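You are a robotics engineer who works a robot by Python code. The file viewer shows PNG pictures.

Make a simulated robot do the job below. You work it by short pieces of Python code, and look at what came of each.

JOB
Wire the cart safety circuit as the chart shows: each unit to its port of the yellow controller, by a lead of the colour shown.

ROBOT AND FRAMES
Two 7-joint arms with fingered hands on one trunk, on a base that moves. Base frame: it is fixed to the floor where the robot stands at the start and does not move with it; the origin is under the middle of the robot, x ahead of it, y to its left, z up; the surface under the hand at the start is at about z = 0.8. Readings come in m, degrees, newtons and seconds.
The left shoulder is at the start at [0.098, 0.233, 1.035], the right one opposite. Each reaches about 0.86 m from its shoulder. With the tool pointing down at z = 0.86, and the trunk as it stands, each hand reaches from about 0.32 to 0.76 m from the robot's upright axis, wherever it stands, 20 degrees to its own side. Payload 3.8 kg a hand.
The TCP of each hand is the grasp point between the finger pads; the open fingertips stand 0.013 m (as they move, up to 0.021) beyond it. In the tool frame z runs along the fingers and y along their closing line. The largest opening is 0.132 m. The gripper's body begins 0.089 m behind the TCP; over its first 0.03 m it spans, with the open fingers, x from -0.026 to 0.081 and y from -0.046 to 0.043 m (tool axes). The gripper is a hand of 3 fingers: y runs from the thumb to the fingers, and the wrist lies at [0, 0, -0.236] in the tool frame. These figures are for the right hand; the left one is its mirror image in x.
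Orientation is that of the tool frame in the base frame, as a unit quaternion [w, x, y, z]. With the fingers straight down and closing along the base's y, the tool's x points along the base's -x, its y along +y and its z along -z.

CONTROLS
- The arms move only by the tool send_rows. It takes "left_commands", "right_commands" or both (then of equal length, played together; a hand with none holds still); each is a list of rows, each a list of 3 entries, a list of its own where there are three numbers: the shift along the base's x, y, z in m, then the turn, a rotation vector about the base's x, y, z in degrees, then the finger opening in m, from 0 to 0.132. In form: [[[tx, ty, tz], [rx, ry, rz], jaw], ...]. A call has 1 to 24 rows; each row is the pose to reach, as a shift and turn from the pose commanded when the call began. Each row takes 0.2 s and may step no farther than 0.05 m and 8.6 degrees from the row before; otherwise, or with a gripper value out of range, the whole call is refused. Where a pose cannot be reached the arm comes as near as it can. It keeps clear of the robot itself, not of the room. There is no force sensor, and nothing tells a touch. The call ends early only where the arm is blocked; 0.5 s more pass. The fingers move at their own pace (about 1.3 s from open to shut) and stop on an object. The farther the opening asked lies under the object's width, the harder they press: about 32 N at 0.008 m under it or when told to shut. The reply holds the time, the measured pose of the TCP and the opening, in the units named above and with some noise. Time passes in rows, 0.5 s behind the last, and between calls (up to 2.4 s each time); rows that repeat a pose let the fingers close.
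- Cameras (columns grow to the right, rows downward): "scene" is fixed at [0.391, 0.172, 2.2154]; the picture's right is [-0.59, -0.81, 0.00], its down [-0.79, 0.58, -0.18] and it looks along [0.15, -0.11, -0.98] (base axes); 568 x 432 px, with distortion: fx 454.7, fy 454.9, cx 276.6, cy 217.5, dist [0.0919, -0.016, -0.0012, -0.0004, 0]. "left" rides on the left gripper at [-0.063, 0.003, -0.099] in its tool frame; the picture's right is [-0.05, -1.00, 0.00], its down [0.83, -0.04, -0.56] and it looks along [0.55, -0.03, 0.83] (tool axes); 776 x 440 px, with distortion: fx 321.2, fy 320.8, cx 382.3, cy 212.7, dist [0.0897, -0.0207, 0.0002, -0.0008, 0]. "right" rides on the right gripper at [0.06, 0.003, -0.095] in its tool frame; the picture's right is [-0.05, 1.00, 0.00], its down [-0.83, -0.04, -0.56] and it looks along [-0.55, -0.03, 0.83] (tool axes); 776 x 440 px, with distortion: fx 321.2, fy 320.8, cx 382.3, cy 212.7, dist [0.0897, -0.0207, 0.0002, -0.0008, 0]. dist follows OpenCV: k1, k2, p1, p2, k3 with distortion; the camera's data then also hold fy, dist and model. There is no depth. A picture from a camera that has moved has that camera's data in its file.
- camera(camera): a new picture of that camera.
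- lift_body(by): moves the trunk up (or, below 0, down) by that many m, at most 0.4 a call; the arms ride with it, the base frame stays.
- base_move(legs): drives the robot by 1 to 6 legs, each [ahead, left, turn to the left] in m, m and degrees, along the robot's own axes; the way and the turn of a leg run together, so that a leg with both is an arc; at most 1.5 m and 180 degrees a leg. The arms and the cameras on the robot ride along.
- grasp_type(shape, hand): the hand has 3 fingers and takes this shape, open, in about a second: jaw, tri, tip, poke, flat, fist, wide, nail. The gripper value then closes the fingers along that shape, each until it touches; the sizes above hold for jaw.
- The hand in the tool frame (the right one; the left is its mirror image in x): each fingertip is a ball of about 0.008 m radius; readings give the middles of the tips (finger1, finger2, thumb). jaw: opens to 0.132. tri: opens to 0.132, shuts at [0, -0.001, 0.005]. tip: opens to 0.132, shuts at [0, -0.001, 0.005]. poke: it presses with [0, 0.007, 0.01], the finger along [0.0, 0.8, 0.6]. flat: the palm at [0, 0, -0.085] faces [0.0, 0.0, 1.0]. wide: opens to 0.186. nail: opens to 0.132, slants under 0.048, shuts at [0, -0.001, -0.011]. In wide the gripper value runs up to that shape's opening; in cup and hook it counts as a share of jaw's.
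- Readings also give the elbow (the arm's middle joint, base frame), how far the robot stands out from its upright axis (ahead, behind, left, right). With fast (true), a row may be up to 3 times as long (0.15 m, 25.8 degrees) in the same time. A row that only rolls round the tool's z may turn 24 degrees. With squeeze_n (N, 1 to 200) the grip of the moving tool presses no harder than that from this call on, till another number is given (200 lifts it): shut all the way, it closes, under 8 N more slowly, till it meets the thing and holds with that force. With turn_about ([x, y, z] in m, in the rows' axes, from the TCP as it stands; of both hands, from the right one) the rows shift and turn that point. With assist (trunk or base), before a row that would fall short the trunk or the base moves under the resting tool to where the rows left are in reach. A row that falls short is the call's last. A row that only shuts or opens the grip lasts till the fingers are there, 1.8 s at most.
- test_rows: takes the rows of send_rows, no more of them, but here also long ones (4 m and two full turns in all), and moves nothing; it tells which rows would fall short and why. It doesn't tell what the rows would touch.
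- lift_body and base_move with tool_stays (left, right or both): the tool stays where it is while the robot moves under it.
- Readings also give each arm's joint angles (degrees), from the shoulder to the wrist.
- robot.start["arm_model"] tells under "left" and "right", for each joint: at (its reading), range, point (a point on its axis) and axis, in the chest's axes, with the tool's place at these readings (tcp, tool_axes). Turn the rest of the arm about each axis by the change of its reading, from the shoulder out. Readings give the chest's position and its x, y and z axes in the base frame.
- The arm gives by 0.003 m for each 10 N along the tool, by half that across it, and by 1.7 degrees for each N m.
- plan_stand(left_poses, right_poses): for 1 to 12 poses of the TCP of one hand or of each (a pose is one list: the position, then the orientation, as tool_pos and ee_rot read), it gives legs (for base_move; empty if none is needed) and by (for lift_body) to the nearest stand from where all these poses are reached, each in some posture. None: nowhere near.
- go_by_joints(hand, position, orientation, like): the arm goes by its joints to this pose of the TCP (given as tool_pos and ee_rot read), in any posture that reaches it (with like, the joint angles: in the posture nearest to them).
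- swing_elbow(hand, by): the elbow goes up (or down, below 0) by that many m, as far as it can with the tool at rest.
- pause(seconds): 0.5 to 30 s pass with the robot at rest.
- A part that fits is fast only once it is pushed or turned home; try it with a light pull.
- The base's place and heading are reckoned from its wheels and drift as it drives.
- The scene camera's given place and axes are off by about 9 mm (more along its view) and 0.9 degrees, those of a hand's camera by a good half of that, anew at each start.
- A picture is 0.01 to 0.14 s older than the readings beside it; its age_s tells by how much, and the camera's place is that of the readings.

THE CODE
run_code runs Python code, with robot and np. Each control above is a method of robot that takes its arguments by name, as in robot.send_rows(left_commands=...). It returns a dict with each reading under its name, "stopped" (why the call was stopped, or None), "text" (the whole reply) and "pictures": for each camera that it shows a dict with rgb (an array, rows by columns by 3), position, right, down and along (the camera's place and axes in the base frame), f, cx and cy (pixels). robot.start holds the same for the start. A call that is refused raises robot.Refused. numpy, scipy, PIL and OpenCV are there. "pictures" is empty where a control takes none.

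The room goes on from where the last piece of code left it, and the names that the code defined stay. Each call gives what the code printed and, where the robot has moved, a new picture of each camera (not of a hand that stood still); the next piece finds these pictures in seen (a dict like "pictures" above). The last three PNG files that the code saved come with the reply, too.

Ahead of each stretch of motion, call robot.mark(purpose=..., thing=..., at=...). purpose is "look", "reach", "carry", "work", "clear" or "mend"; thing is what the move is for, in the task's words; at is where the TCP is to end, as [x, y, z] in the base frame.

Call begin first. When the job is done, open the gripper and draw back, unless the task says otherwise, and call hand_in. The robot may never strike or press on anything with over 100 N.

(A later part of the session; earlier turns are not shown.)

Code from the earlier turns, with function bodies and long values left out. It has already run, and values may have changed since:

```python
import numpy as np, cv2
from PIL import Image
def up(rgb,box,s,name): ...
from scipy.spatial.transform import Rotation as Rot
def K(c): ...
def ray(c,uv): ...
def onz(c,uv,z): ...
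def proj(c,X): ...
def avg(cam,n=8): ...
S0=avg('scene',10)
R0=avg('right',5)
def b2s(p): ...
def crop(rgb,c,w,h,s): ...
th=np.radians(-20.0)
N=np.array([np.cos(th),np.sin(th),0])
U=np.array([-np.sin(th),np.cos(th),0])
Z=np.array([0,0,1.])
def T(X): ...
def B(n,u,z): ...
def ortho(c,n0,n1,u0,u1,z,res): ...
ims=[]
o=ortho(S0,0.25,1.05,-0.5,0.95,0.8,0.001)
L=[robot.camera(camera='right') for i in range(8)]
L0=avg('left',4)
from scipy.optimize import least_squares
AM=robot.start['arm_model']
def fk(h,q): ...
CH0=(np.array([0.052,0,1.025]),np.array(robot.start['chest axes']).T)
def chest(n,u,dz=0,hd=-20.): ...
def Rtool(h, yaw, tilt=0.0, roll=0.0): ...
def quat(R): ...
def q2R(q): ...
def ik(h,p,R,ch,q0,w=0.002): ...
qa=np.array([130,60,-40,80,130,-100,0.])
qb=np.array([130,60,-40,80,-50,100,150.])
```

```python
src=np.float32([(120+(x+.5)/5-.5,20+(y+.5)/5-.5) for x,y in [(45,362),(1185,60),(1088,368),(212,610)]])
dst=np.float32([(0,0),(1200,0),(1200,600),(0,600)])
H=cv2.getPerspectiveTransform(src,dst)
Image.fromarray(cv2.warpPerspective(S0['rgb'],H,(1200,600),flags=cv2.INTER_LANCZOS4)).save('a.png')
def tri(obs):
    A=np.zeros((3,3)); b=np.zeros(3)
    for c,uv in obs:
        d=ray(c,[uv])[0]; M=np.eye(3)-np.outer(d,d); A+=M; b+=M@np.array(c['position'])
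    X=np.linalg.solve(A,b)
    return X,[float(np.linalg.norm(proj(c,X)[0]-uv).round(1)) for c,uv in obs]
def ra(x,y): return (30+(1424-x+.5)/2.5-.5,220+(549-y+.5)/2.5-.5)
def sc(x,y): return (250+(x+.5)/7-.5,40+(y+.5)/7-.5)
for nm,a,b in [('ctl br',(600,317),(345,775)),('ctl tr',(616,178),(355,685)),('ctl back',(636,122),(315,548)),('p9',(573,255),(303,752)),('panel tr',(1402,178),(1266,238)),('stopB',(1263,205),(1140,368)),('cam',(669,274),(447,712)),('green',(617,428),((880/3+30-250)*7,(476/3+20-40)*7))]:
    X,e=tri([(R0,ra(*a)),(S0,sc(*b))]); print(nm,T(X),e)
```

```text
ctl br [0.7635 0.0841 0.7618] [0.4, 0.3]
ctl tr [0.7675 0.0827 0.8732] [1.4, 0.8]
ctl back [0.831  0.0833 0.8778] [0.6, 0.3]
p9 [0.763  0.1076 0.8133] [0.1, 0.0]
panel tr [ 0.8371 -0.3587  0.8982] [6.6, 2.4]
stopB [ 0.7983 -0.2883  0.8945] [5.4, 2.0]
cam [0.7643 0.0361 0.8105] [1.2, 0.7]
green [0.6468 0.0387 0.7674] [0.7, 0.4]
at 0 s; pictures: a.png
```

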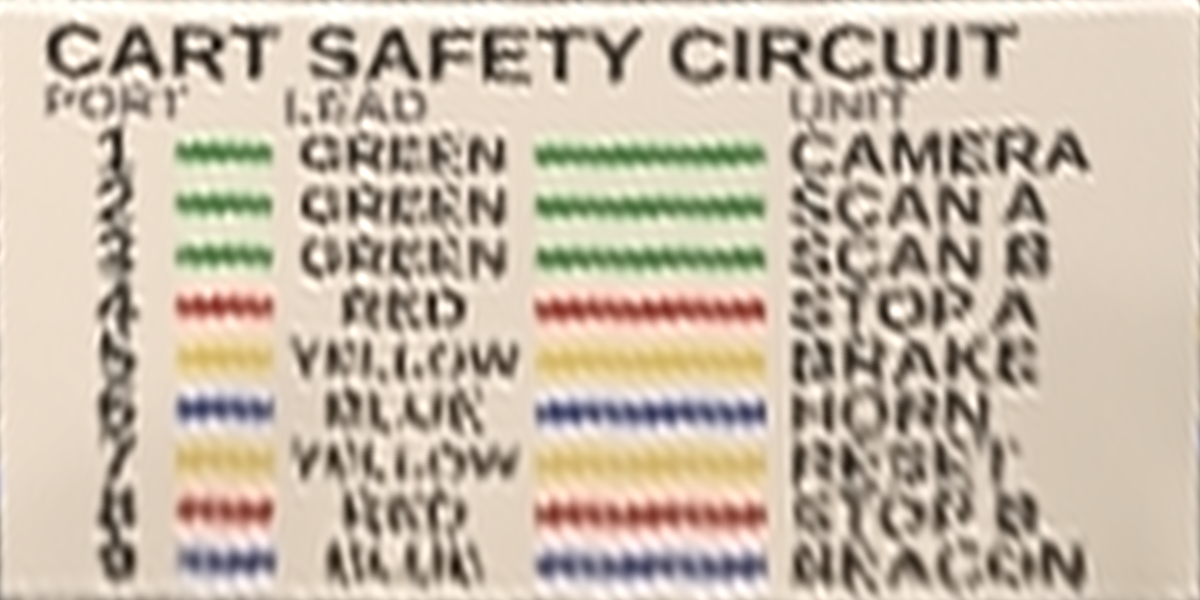

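```python
ZT=0.762
LOG=[]; VIEWS=[]; ST={'i':0}
def rec(r,tag=''):
    global last
    last=r; LOG.append({k:v for k,v in r.items() if k not in('pictures','text')}|{'tag':tag,'stand':ST['i']})
    if r.get('stopped'): print('STOPPED',r['stopped'])
    return r
def snap(h,tag='',n=3):
    c=avg(h,n); c['hand']=h; c['tag']=tag; c['stand']=ST['i']; c['log']=len(LOG)-1; VIEWS.append(c); return c
rec(robot.start,'start')
for h,c in (('right',R0),('left',L0)):
    c.update(hand=h,tag='start',stand=0,log=0); VIEWS.append(c)
def drive(n,u,hd=-20.,**kw):
    x,y,a=last['robot x, y, heading']; d=B(n,u,0)[:2]-[x,y]; t=np.radians(hd-a); m=np.radians(a)+t/2
    k=1 if abs(t)<1e-3 else (t/2)/np.sin(t/2)
    leg=[float(k*(d[0]*np.cos(m)+d[1]*np.sin(m))),float(k*(-d[0]*np.sin(m)+d[1]*np.cos(m))),float(hd-a)]
    ST['i']+=1
    r=rec(robot.base_move(legs=[leg],**kw),'drive'); x,y,a=r['robot x, y, heading']; print('base',T([x,y,0])[:2],a); return r
PL={}
for nm,p in dict(blueL=(465,567),blueR=(1142,351),g1L=(168,700),g1R=(880,476),yL=(482,648),yR=(1168,453),r1L=(198,753),r1R=(910,563),r2L=(272,807),r2R=(975,585),g2L=(593,780),g3L=(580,858),bbL=(322,359),bbR=(988,165),ybR=(1133,92)).items():
    PL[nm]=T(onz(S0,b2s([p]),ZT+.008))[0]; print(nm,PL[nm])
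print(T(onz(S0,b2s([(37,368),(1186,60),(178,1024),(1409,657)]),ZT)))
print('knees',[tri([(S0,a),(L0,b)]) for a,b in (((330,348),(413,168)),((371,312),(495,172)))])
robot.mark(purpose='reach',thing='front blue lead',at=B(PL['blueR'][0],PL['blueR'][1],ZT+.015).tolist())
r=drive(0.12,0.22)
print(r['text'])
vr=snap('right','drive1'); vl=snap('left','drive1')
```

```text
blueL [0.6753 0.4974 0.77  ]
blueR [ 0.7001 -0.28    0.77  ]
g1L [0.6235 0.8271 0.77  ]
g1R [0.6464 0.0378 0.77  ]
yL [0.5849 0.5018 0.77  ]
yR [ 0.5822 -0.269   0.77  ]
r1L [0.5607 0.8093 0.77  ]
r1R [0.5447 0.0357 0.77  ]
r2L [0.4847 0.7492 0.77  ]
r2R [ 0.502  -0.0239  0.77  ]
g2L [0.4168 0.4251 0.77  ]
g3L [0.3435 0.4587 0.77  ]
bbL [0.9448 0.5887 0.77  ]
bbR [ 0.9571 -0.1856  0.77  ]
ybR [ 0.9925 -0.3679  0.77  ]
[[ 1.02    0.8854  0.762 ]
 [ 1.0153 -0.4407  0.762 ]
 [ 0.3026  0.885   0.762 ]
 [ 0.3019 -0.4361  0.762 ]]
knees [(array([0.1464, 0.1109, 0.5079]), [0.9, 1.4]), (array([ 0.1539, -0.0774,  0.5153]), [2.0, 3.5])]
base [0.1171 0.2147] -20.2
clock: 2.7
left_tool_pos: [0.6209, 0.2088, 1.0594]
left_ee_rot: [0.0, 0.174, 0.985, -0.001]
left_opening: 0.1319
left_shape: jaw
left_fingertips: [[-0.0121, 0.0742, 0.0051], [0.0126, 0.0735, 0.0053], [0.0008, -0.0754, 0.0042]]
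left_joint angles: [133.3, 75.9, -53.8, 111.7, -55.9, 115.2, -12.6]
left_elbow: [0.6298, 0.4686, 1.1552]
right_tool_pos: [0.4098, -0.0389, 1.0956]
right_ee_rot: [0.0, 0.174, 0.985, 0.0]
right_opening: 0.132
right_shape: jaw
right_fingertips: [[0.0119, 0.0738, 0.005], [-0.0125, 0.0743, 0.0045], [0.0003, -0.0747, 0.0034]]
right_joint angles: [140.2, 59.5, -41.2, 118.8, 138.9, -115.2, 20.1]
right_elbow: [0.3896, -0.2993, 1.1844]
trunk travel left (down, up): [-0.325, 0.157]
robot x, y, heading: [0.1835, 0.1617, -20.2]
stands out: [0.483, 0.283, 0.514, 0.438]
chest position: [0.2318, 0.1478, 1.0258]
chest axes: [[0.8054, -0.2949, -0.5142], [0.3438, 0.9391, -0.0002], [0.4829, -0.1766, 0.8577]]
at 3 s; pictures: scene, right, left
```

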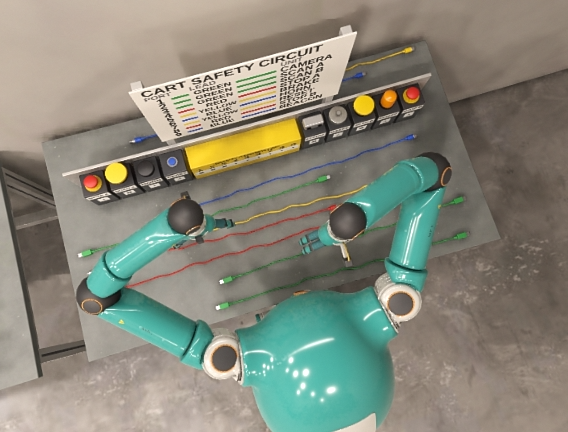

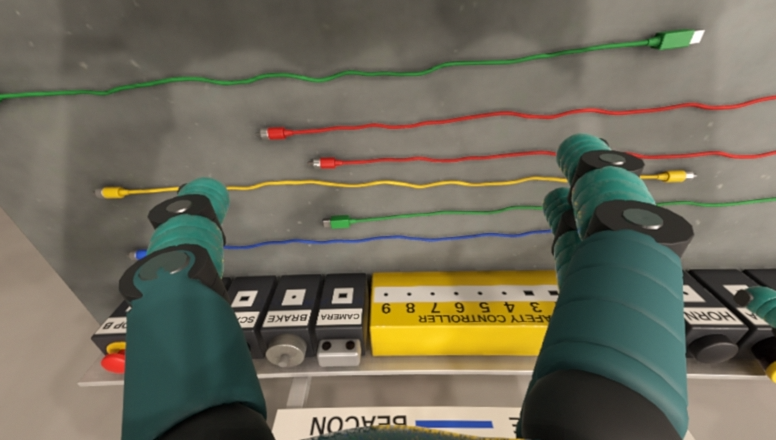

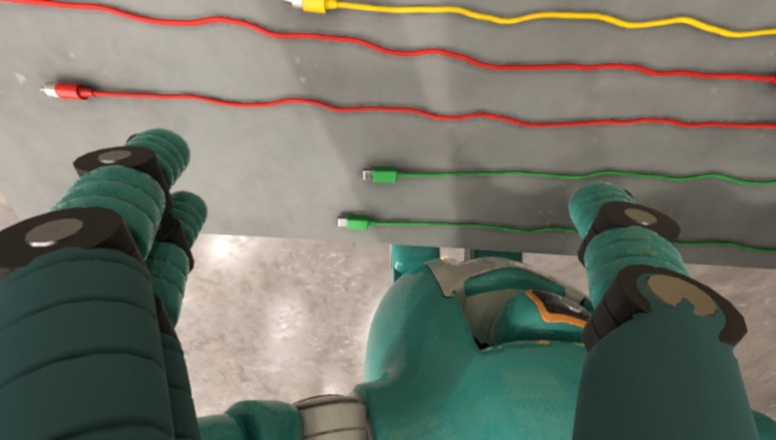

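```python
def chnow(): return (np.array(last['chest position']),np.array(last['chest axes']).T)
def qnow(h): return np.array(last[h+'_joint angles'])
ch=chnow()
for tgt in [B(.675,.46,ZT+.13),B(.62,.46,ZT+.2)]:
    q1,e,el=ik('left',tgt,Rtool('left',90),ch,qa); print(q1.round(),e)
    q0=qnow('left')
    for s in np.linspace(0,1,11):
        p,R,pts=fk('left',q0+(q1-q0)*s); print(round(s,1),T(ch[0]+ch[1]@p).round(3),'wrist',T(ch[0]+ch[1]@pts[5]).round(3))
print(T(last['right_tool_pos']))
for nm,a,b in [('chart bl',None,None)]: pass
# chart place from scene and right view
print(T(onz(vr,[(276,409)],0.95)),T(onz(vr,[(276,409)],0.97)))
print([ (T(X),e) for X,e in [tri([(vr,(277,409)),(S0,(120+1088/5,20+368/5))]),tri([(vr,(79,384)),(S0,sc(1266,238))])]])
for n in (0.85,0.87): 
    for px in [(45,362),(1185,60),(212,610)]:
        d=ray(S0,[(120+px[0]/5,20+px[1]/5)])[0]; o=S0['position']; print(T(o+d*(n-o@N)/(d@N)))
```

```text
[126.  74. -83.  93. 104. -91.  47.] 2.827073551392163e-05
0.0 [0.512 0.409 1.06 ] wrist [0.512 0.409 1.296]
0.1 [0.478 0.32  1.072] wrist [0.532 0.41  1.284]
0.2 [0.463 0.246 1.128] wrist [0.552 0.412 1.27 ]
0.3 [0.491 0.198 1.205] wrist [0.571 0.415 1.255]
0.4 [0.567 0.185 1.268] wrist [0.589 0.419 1.24 ]
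0.5 [0.672 0.205 1.285] wrist [0.606 0.423 1.223]
0.6 [0.773 0.251 1.243] wrist [0.622 0.429 1.205]
0.7 [0.835 0.311 1.15 ] wrist [0.637 0.435 1.187]
0.8 [0.835 0.371 1.037] wrist [0.651 0.443 1.168]
0.9 [0.774 0.421 0.941] wrist [0.664 0.451 1.148]
1.0 [0.675 0.46  0.892] wrist [0.675 0.46  1.128]
[134.  80. -80. 102. 111. -98.  53.] 3.860261196521759e-05
0.0 [0.512 0.409 1.06 ] wrist [0.512 0.409 1.296]
0.1 [0.472 0.319 1.077] wrist [0.524 0.412 1.288]
0.2 [0.449 0.245 1.14 ] wrist [0.537 0.414 1.28 ]
0.3 [0.469 0.2   1.225] wrist [0.548 0.418 1.271]
0.4 [0.537 0.189 1.297] wrist [0.56  0.422 1.261]
0.5 [0.636 0.211 1.323] wrist [0.571 0.427 1.252]
0.6 [0.733 0.256 1.288] wrist [0.582 0.432 1.242]
0.7 [0.79  0.312 1.2  ] wrist [0.592 0.438 1.231]
0.8 [0.785 0.368 1.093] wrist [0.602 0.445 1.22 ]
0.9 [0.721 0.417 1.003] wrist [0.611 0.452 1.21 ]
1.0 [0.62  0.46  0.962] wrist [0.62  0.46  1.198]
[0.3984 0.1036 1.0956]
[[ 0.8247 -0.0695  0.95  ]] [[ 0.7841 -0.0547  0.97  ]]
[(array([ 0.8385, -0.0609,  0.9432]), [8.4, 4.0]), (array([ 0.8276, -0.364 ,  0.8991]), [13.4, 5.6])]
[0.85  0.484 1.24 ]
[ 0.85   -0.0583  1.2346]
[0.85   0.4887 0.9214]
[0.87   0.4909 1.204 ]
[ 0.87   -0.0714  1.1984]
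[0.87   0.4959 0.8735]
at 3 s; pictures: none, as the robot has not moved
```

```python
from scipy.spatial.transform import Slerp
from scipy.interpolate import PchipInterpolator
MP={'right':np.array([0.06,0.003,-0.095]),'left':np.array([-0.063,0.003,-0.099])}
def camR(c):
    M=np.array([c['right'],c['down'],c['along']]).T; u,s,v=np.linalg.svd(M); return u@v
MR={'right':Rtool('right',20).T@camR(R0),'left':Rtool('right',20).T@camR(L0)}
print(MR)
def toolpose(c):
    h=c['hand']; R=camR(c)@MR[h].T; return np.array(c['position'])-R@MP[h],R
CMD={}
def sync(h,jaw=None):
    c=dict(robot.camera(camera=h)['pictures'][h],hand=h); p,R=toolpose(c)
    CMD[h]=[p,R,CMD[h][2] if (jaw is None and h in CMD) else jaw]
for h in ('left','right'):
    sync(h,0.132); print(h,CMD[h][0],last[h+'_tool_pos'])
def mkpath(h,wps):
    P=[CMD[h]]+[[CMD[h][i] if w[i] is None else w[i] for i in range(3)] for w in wps]
    ps=np.array([w[0] for w in P]); Rs=Rot.from_matrix([w[1] for w in P]); js=np.array([w[2] for w in P])
    d=np.maximum.reduce([np.linalg.norm(np.diff(ps,axis=0),axis=1)/0.045,np.degrees((Rs[1:]*Rs[:-1].inv()).magnitude())/7.8,np.full(len(P)-1,0.3)])
    return ps,Rs,js,d
def plan(left=None,right=None,n=None,speed=1.,ease=True):
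    D={h:mkpath(h,w) for h,w in (('left',left),('right',right)) if w}
    if len(D)==2 and len(left)==len(right):
        d=np.maximum(D['left'][3],D['right'][3]); D={h:v[:3]+(d,) for h,v in D.items()}
    n=n or int(np.ceil(max(v[3].sum() for v in D.values())/speed))+(1 if ease else 0)
    while True:
        t=np.arange(1,n+1)/n
        if ease and n>2:
            w=np.ones(n); w[0]=w[-1]=0.5; t=np.cumsum(w)/w.sum()
        out={}; ok=True
        for h,(ps,Rs,js,d) in D.items():
            s=np.r_[0,np.cumsum(d)]/d.sum(); s[-1]=1; tt=np.clip(t,0,1)
            p=PchipInterpolator(s,ps)(tt); R=Slerp(s,Rs)(tt); j=np.interp(tt,s,js)
            pp=np.vstack([ps[:1],p]); RR=Rot.concatenate([Rs[:1],R])
            if np.linalg.norm(np.diff(pp,axis=0),axis=1).max()>0.049 or np.degrees((RR[1:]*RR[:-1].inv()).magnitude()).max()>8.4: ok=False
            out[h]=[[p[i],R[i].as_matrix(),float(j[i])] for i in range(n)]
        if ok: return out
        n+=1
def torows(h,L):
    p0,R0_,_=CMD[h]
    return [[(p-p0).tolist(),np.degrees(Rot.from_matrix(R@R0_.T).as_rotvec()).tolist(),float(np.clip(j,0,0.132))] for p,R,j in L]
def play(out,tag='',**kw):
    n=len(next(iter(out.values()))); k=int(np.ceil(n/24)); m=int(np.ceil(n/k))
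    for i in range(0,n,m):
        a={h+'_commands':torows(h,L[i:i+m]) for h,L in out.items()}
        r=rec(robot.send_rows(**a,**kw),tag)
        for h,L in out.items(): CMD[h]=list(L[i:i+m][-1])
        if r['stopped']:
            print(r['text'])
            for h in out: sync(h)
            raise RuntimeError('stopped')
    for h in out: print(tag,h,'rows',n,'cmd',T(CMD[h][0]),'read',T(r[h+'_tool_pos']),'open',r[h+'_opening'],'q',np.round(r[h+'_joint angles']))
    return r
def move(left=None,right=None,n=None,speed=1.,ease=True,tag='',**kw): return play(plan(left,right,n,speed,ease),tag,**kw)
def test(left=None,right=None):
    out=plan(left,right); n=len(next(iter(out.values()))); idx=np.unique(np.linspace(0,n-1,min(n,24)).round().astype(int))
    print(robot.test_rows(**{h+'_commands':torows(h,[L[i] for i in idx]) for h,L in out.items()})['text'])
w1=(B(.53,-.07,ZT+.24),Rtool('right',-30),0.07); w2=(B(.685,-.255,ZT+.11),Rtool('right',-88),0.04)
test(right=[w1,w2])
r=move(right=[w1],tag='r1'); print(r['pictures'].keys(),r['right_fingertips']); v1=snap('right','r1'); print(T(toolpose(v1)[0]))
r=move(right=[w2],tag='r2'); print(r['right_fingertips']); v2=snap('right','r2'); print(T(toolpose(v2)[0]))
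def show(c,name,s=2):
    Image.fromarray(cv2.resize(c['rgb'],None,fx=s,fy=s,interpolation=cv2.INTER_CUBIC)).save(name)
show(v1,'a.png'); show(v2,'b.png')
```

```text
{'right': array([[-0.0519, -0.8305, -0.5546],
       [ 0.9987, -0.0431, -0.0289],
       [ 0.0001, -0.5554,  0.8316]]), 'left': array([[-0.0535,  0.8307,  0.5541],
       [-0.9986, -0.0439, -0.0306],
       [-0.0011, -0.555 ,  0.8319]])}
left [0.6193 0.2078 1.0597] [0.6209, 0.2088, 1.0594]
right [ 0.4093 -0.0372  1.0949] [0.4098, -0.0389, 1.0956]
every row is in reach
right fingertips at the last pose, as now bent (base frame): [[0.63, -0.487, 0.867], [0.623, -0.51, 0.867], [0.485, -0.453, 0.868]]
r1 right rows 7 cmd [ 0.53  -0.07   1.002] read [ 0.5307 -0.0723  1.0022] open 0.0722 q [ 127.   94.  -61.  115.  118. -109.   -3.]
dict_keys([]) [[0.0121, 0.0422, 0.0053], [-0.0121, 0.0413, 0.0054], [0.0, -0.0452, 0.0054]]
[ 0.5303 -0.0723  1.0046]
STOPPED stopped in row 9 (right hand): the arm was blocked; the commanded pose is now the measured one
clock: 8.2
left_tool_pos: [0.619, 0.2095, 1.0594]
left_ee_rot: [0.001, 0.174, 0.985, 0.0]
left_opening: 0.1319
left_shape: jaw
left_fingertips: [[-0.0121, 0.0742, 0.0051], [0.0126, 0.0735, 0.0053], [0.0008, -0.0754, 0.0042]]
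left_joint angles: [133.2, 75.9, -53.8, 111.8, -55.9, 115.1, -12.6]
left_elbow: [0.6311, 0.4711, 1.1554]
right_tool_pos: [0.541, -0.4608, 0.8791]
right_ee_rot: [0.023, 0.798, 0.602, 0.011]
right_opening: 0.0373
right_shape: jaw
right_fingertips: [[0.0117, 0.0298, 0.0064], [-0.0119, 0.0278, 0.0054], [-0.0002, -0.0251, 0.0047]]
right_joint angles: [109.3, 93.4, -72.1, 82.3, 99.8, -90.9, 11.4]
right_elbow: [0.2397, -0.4032, 1.0903]
right joints allow a turn about the tool's z of: [160.0, -180.0]
trunk travel left (down, up): [-0.325, 0.156]
robot x, y, heading: [0.1838, 0.1617, -20.2]
stands out: [0.614, 0.285, 0.514, 0.582]
chest position: [0.2297, 0.1488, 1.0248]
chest axes: [[0.8063, -0.2954, -0.5125], [0.3438, 0.9391, -0.0004], [0.4814, -0.1759, 0.8587]]
stopped in row 9 (right hand): the arm was blocked; the commanded pose is now the measured one
Traceback (most recent call last):
  File "code9", line 62, in <module>
    r=move(right=[w2],tag='r2'); print(r['right_fingertips']); v2=snap('right','r2'); print(T(toolpose(v2)[0]))
  File "code9", line 55, in move
    def move(left=None,right=None,n=None,speed=1.,ease=True,tag='',**kw): return play(plan(left,right,n,speed,ease),tag,**kw)
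                                                                                 ~~~~^^^^^^^^^^^^^^^^^^^^^^^^^^^^^^^^^^^^^^^^
  File "code9", line 52, in play
    raise RuntimeError('stopped')
RuntimeError: stopped
at 8 s; pictures: scene, right
```

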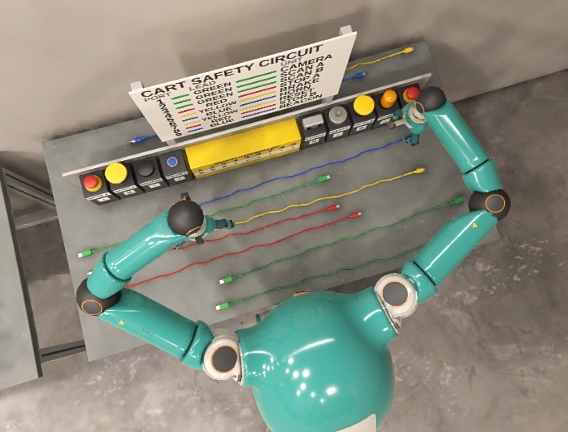

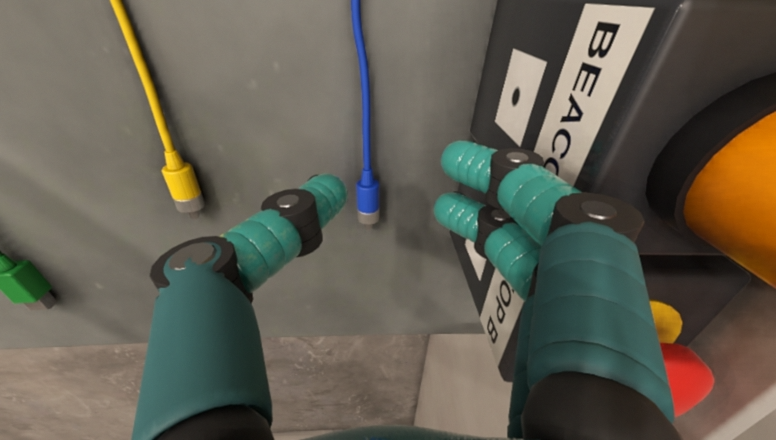

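```python
v2=snap('right','r2'); print(T(toolpose(v2)[0]), toolpose(v2)[1].T@Rtool('right',-88))
def show(c,name,s=2):
    Image.fromarray(cv2.resize(c['rgb'],None,fx=s,fy=s,interpolation=cv2.INTER_CUBIC)).save(name)
show(v1,'a.png'); show(v2,'b.png')
S1=avg('scene',4); up(S1['rgb'],(350,60,480,190),7,'c.png')
```

```text
[ 0.6664 -0.2467  0.8818] [[ 0.9993 -0.0363  0.012 ]
 [ 0.0368  0.9981 -0.0496]
 [-0.0102  0.05    0.9987]]
at 8 s; pictures: a.png, b.png, c.png
```

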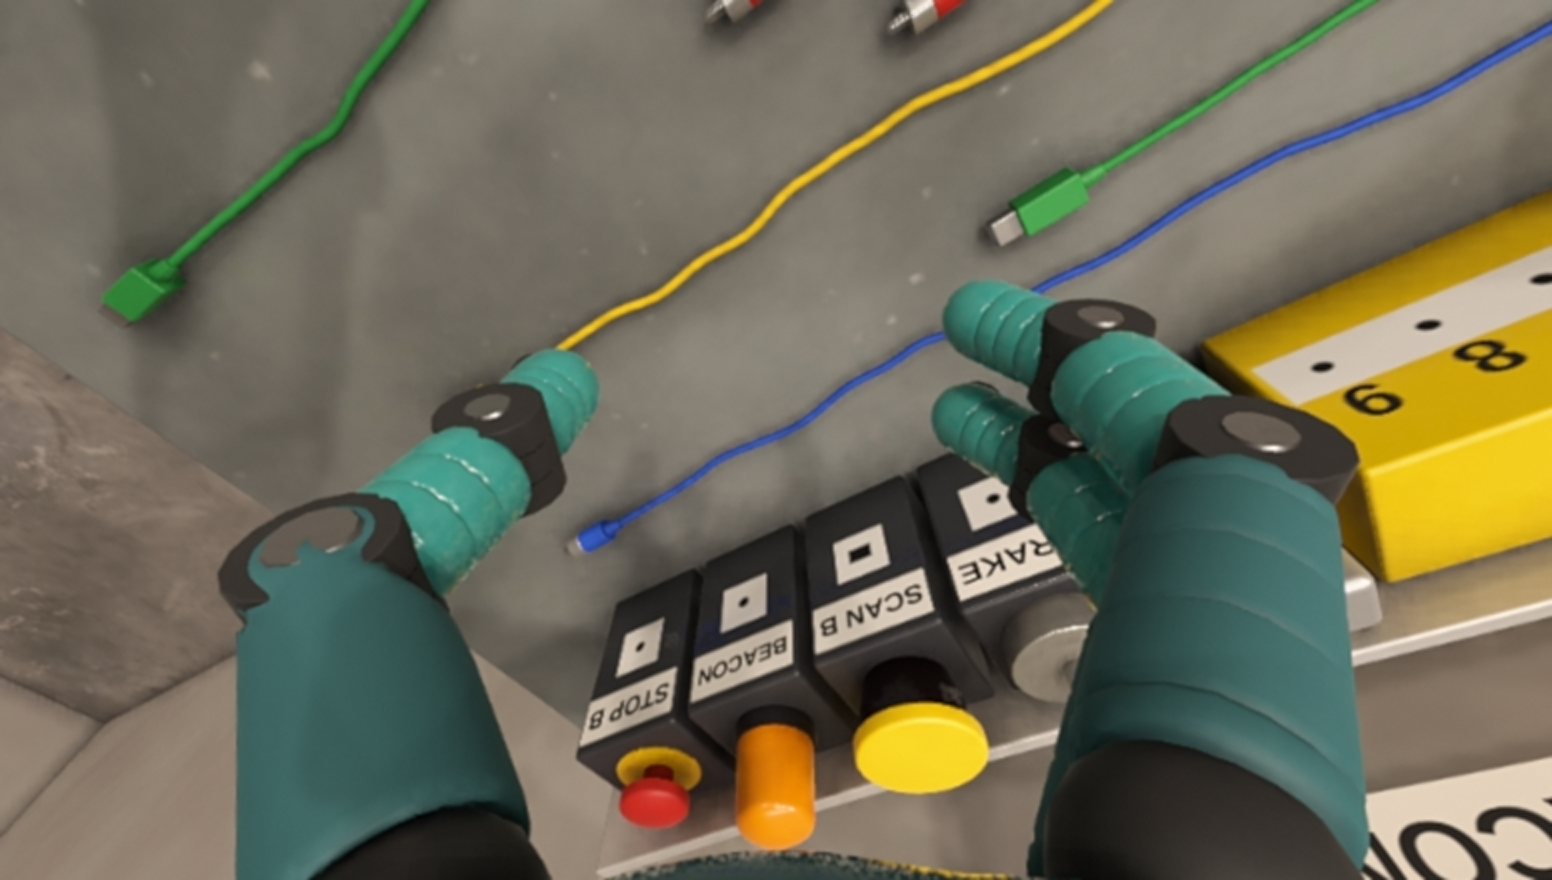

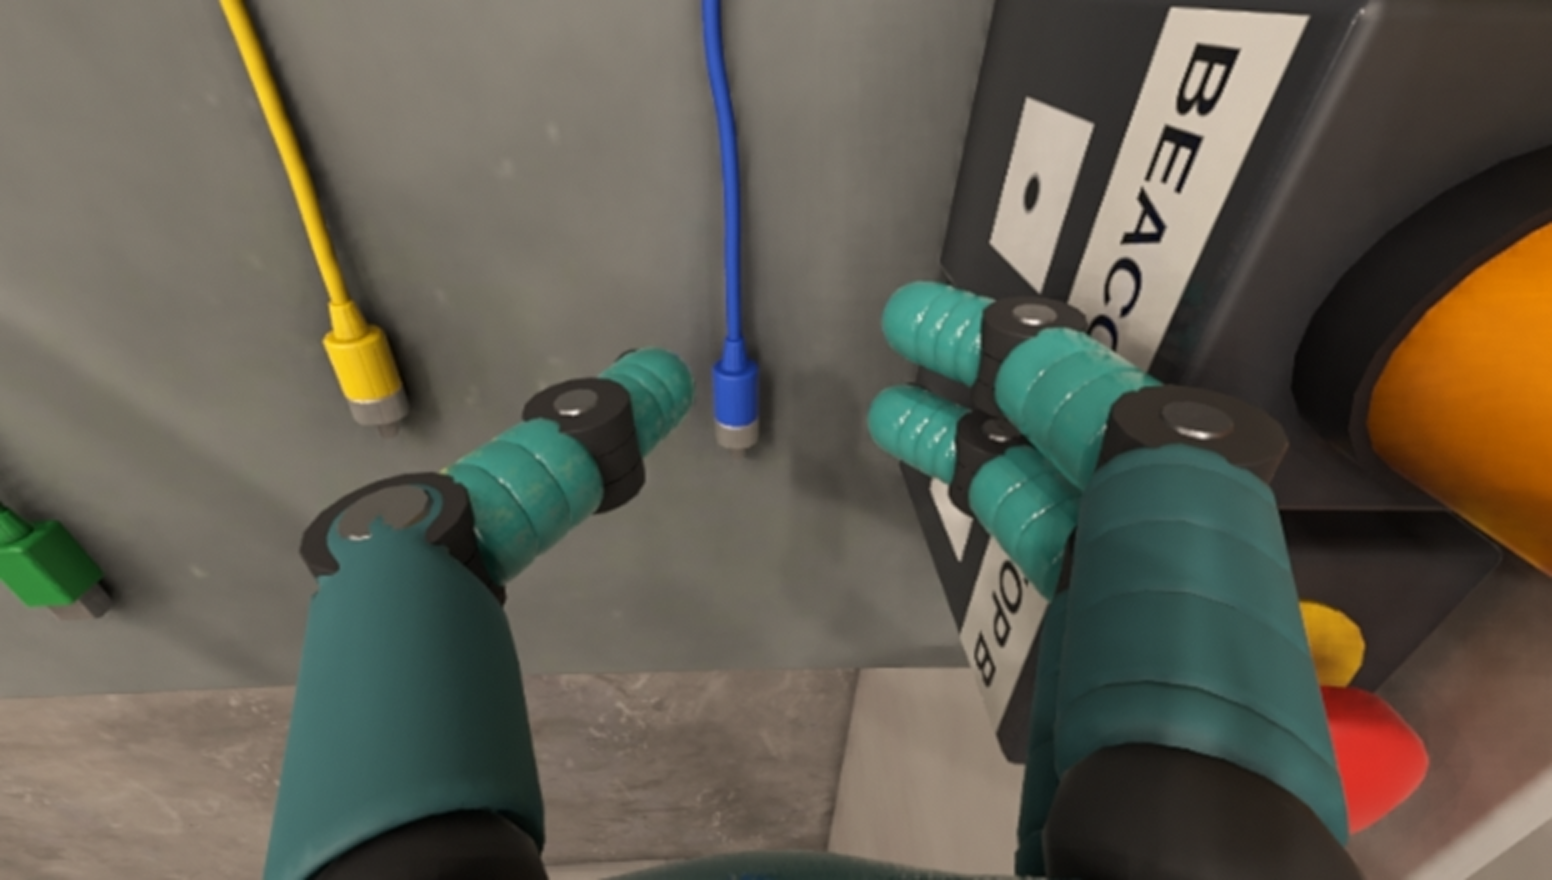

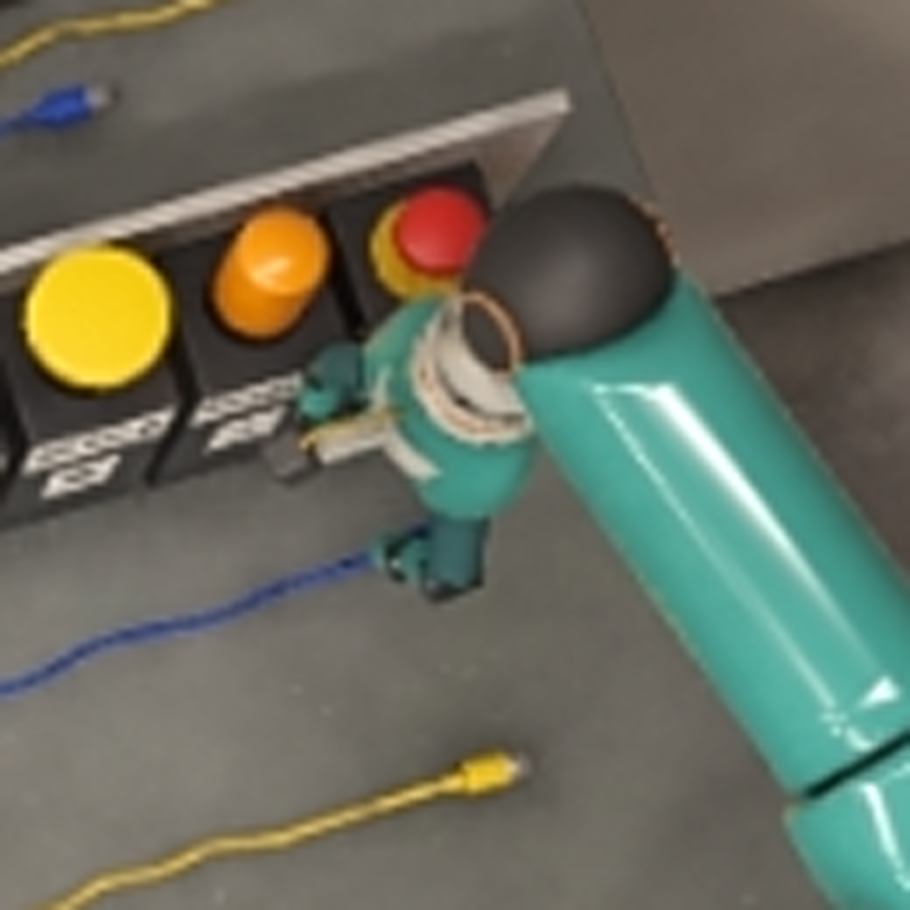

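```python
def h2(x,y,s=2): return ((x+.5)/s-.5,(y+.5)/s-.5)
for nm,obs in [('beacon hole',[(v1,h2(743,602)),(v2,h2(1032,193))]),
 ('lab tl',[(v1,h2(795,664)),(v2,h2(1309,15))]),('lab bl',[(v1,h2(792,620)),(v2,h2(1171,8))]),
 ('stopB top corner',[(v1,h2(578,757)),(v2,h2(1003,760))]),
 ('blue body front',[(v1,h2(583,542)),(v2,h2(737,424)),(vr,(141,255))]),
 ('green g2',[(v1,h2(140,290)),(v2,h2(45,560))]),
 ('p9',[(v1,h2(1323,367)),(vr,(385,294))]),('p8',[(v1,h2(1428,325)),(vr,(409,294))]),
 ('ctl br',[(v1,h2(1203,345)),(vr,(372,274))]),('ctl tr',[(v1,h2(1365,472)),(vr,(371,326))]),
 ('g1R',[(v1,h2(1048,198)),(vr,(340,220))]),
 ('scanB hole',[(v1,h2(860,553)),(vr,(244,298))]),('brake hole',[(v1,h2(993,498)),(vr,(294,297))]),
 ]:
    X,e=tri(obs); print(nm,T(X),e)
def tool_ray(c,uv):
    p,R=toolpose(c); return R.T@(c['position']-p), R.T@ray(c,[uv])[0]
def at_x(c,uv,x):
    o,d=tool_ray(c,uv); return o+d*(x-o[0])/d[0]
print('thumb DIP',at_x(v2,h2(576,403),0.009),'PIP',at_x(v2,h2(385,512),0.011),'tip',at_x(v2,h2(658,385),0))
print('f1 DIP',at_x(v2,h2(1035,314),0.021),'PIP',at_x(v2,h2(1196,420),0.023),'tip',at_x(v2,h2(925,320),0.012),'f2 tip',at_x(v2,h2(900,418),-.012))
print('open: thumb DIP',at_x(R0,(178,207),0.009),'PIP',at_x(R0,(165,265),0.011),'f1 DIP',at_x(R0,(612,159),0.021),'PIP',at_x(R0,(643,217),0.023))
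```

```text
beacon hole [ 0.7284 -0.221   0.8325] [2.4, 8.1]
lab tl [ 0.7337 -0.1887  0.8835] [2.7, 17.3]
lab bl [ 0.7313 -0.1884  0.8574] [2.5, 12.7]
stopB top corner [ 0.7108 -0.3078  0.9089] [1.7, 4.8]
blue body front [ 0.6652 -0.3019  0.789 ] [0.9, 13.4, 8.5]
green g2 [ 0.4235 -0.3629  0.7911] [1.7, 2.1]
p9 [0.7407 0.0915 0.8274] [3.4, 1.8]
p8 [0.7425 0.1304 0.8271] [3.0, 1.5]
ctl br [0.7439 0.0686 0.7762] [1.8, 1.0]
ctl tr [0.7461 0.0697 0.8835] [4.3, 2.2]
g1R [0.6234 0.0269 0.7768] [1.2, 0.7]
scanB hole [ 0.7568 -0.15    0.8055] [1.2, 0.9]
brake hole [ 0.7509 -0.0623  0.8141] [1.1, 0.8]
thumb DIP [ 0.009  -0.0289 -0.0099] PIP [ 0.011  -0.0441 -0.0362] tip [ 0.     -0.0204  0.0105]
f1 DIP [ 0.021   0.0382 -0.0116] PIP [ 0.023   0.0425 -0.0417] tip [0.012  0.028  0.0077] f2 tip [-0.012   0.0264  0.0137]
open: thumb DIP [ 0.009  -0.0615 -0.0106] PIP [ 0.011  -0.0487 -0.039 ] f1 DIP [ 0.021   0.0599 -0.0163] PIP [ 0.023   0.0486 -0.0446]
at 8 s; pictures: none, as the robot has not moved
```

```python
show(vr,'a.png'); show(R0,'b.png'); up(S0['rgb'],(30,20,500,370),3,'c.png')
c=dict(robot.camera(camera='left')['pictures']['left'],hand='left'); print(toolpose(c)[0],toolpose(vl)[0],last['left_tool_pos'])
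print([ (v['tag'],v['age_s']) for v in VIEWS])
```

```text
[0.6183 0.2104 1.06  ] [0.6193 0.2078 1.0597] [0.619, 0.2095, 1.0594]
[('start', 0.027), ('start', 0.017), ('drive1', 0.039), ('drive1', 0.029), ('r1', 0.035), ('r2', 0.047)]
at 8 s; pictures: a.png, b.png, c.png
```

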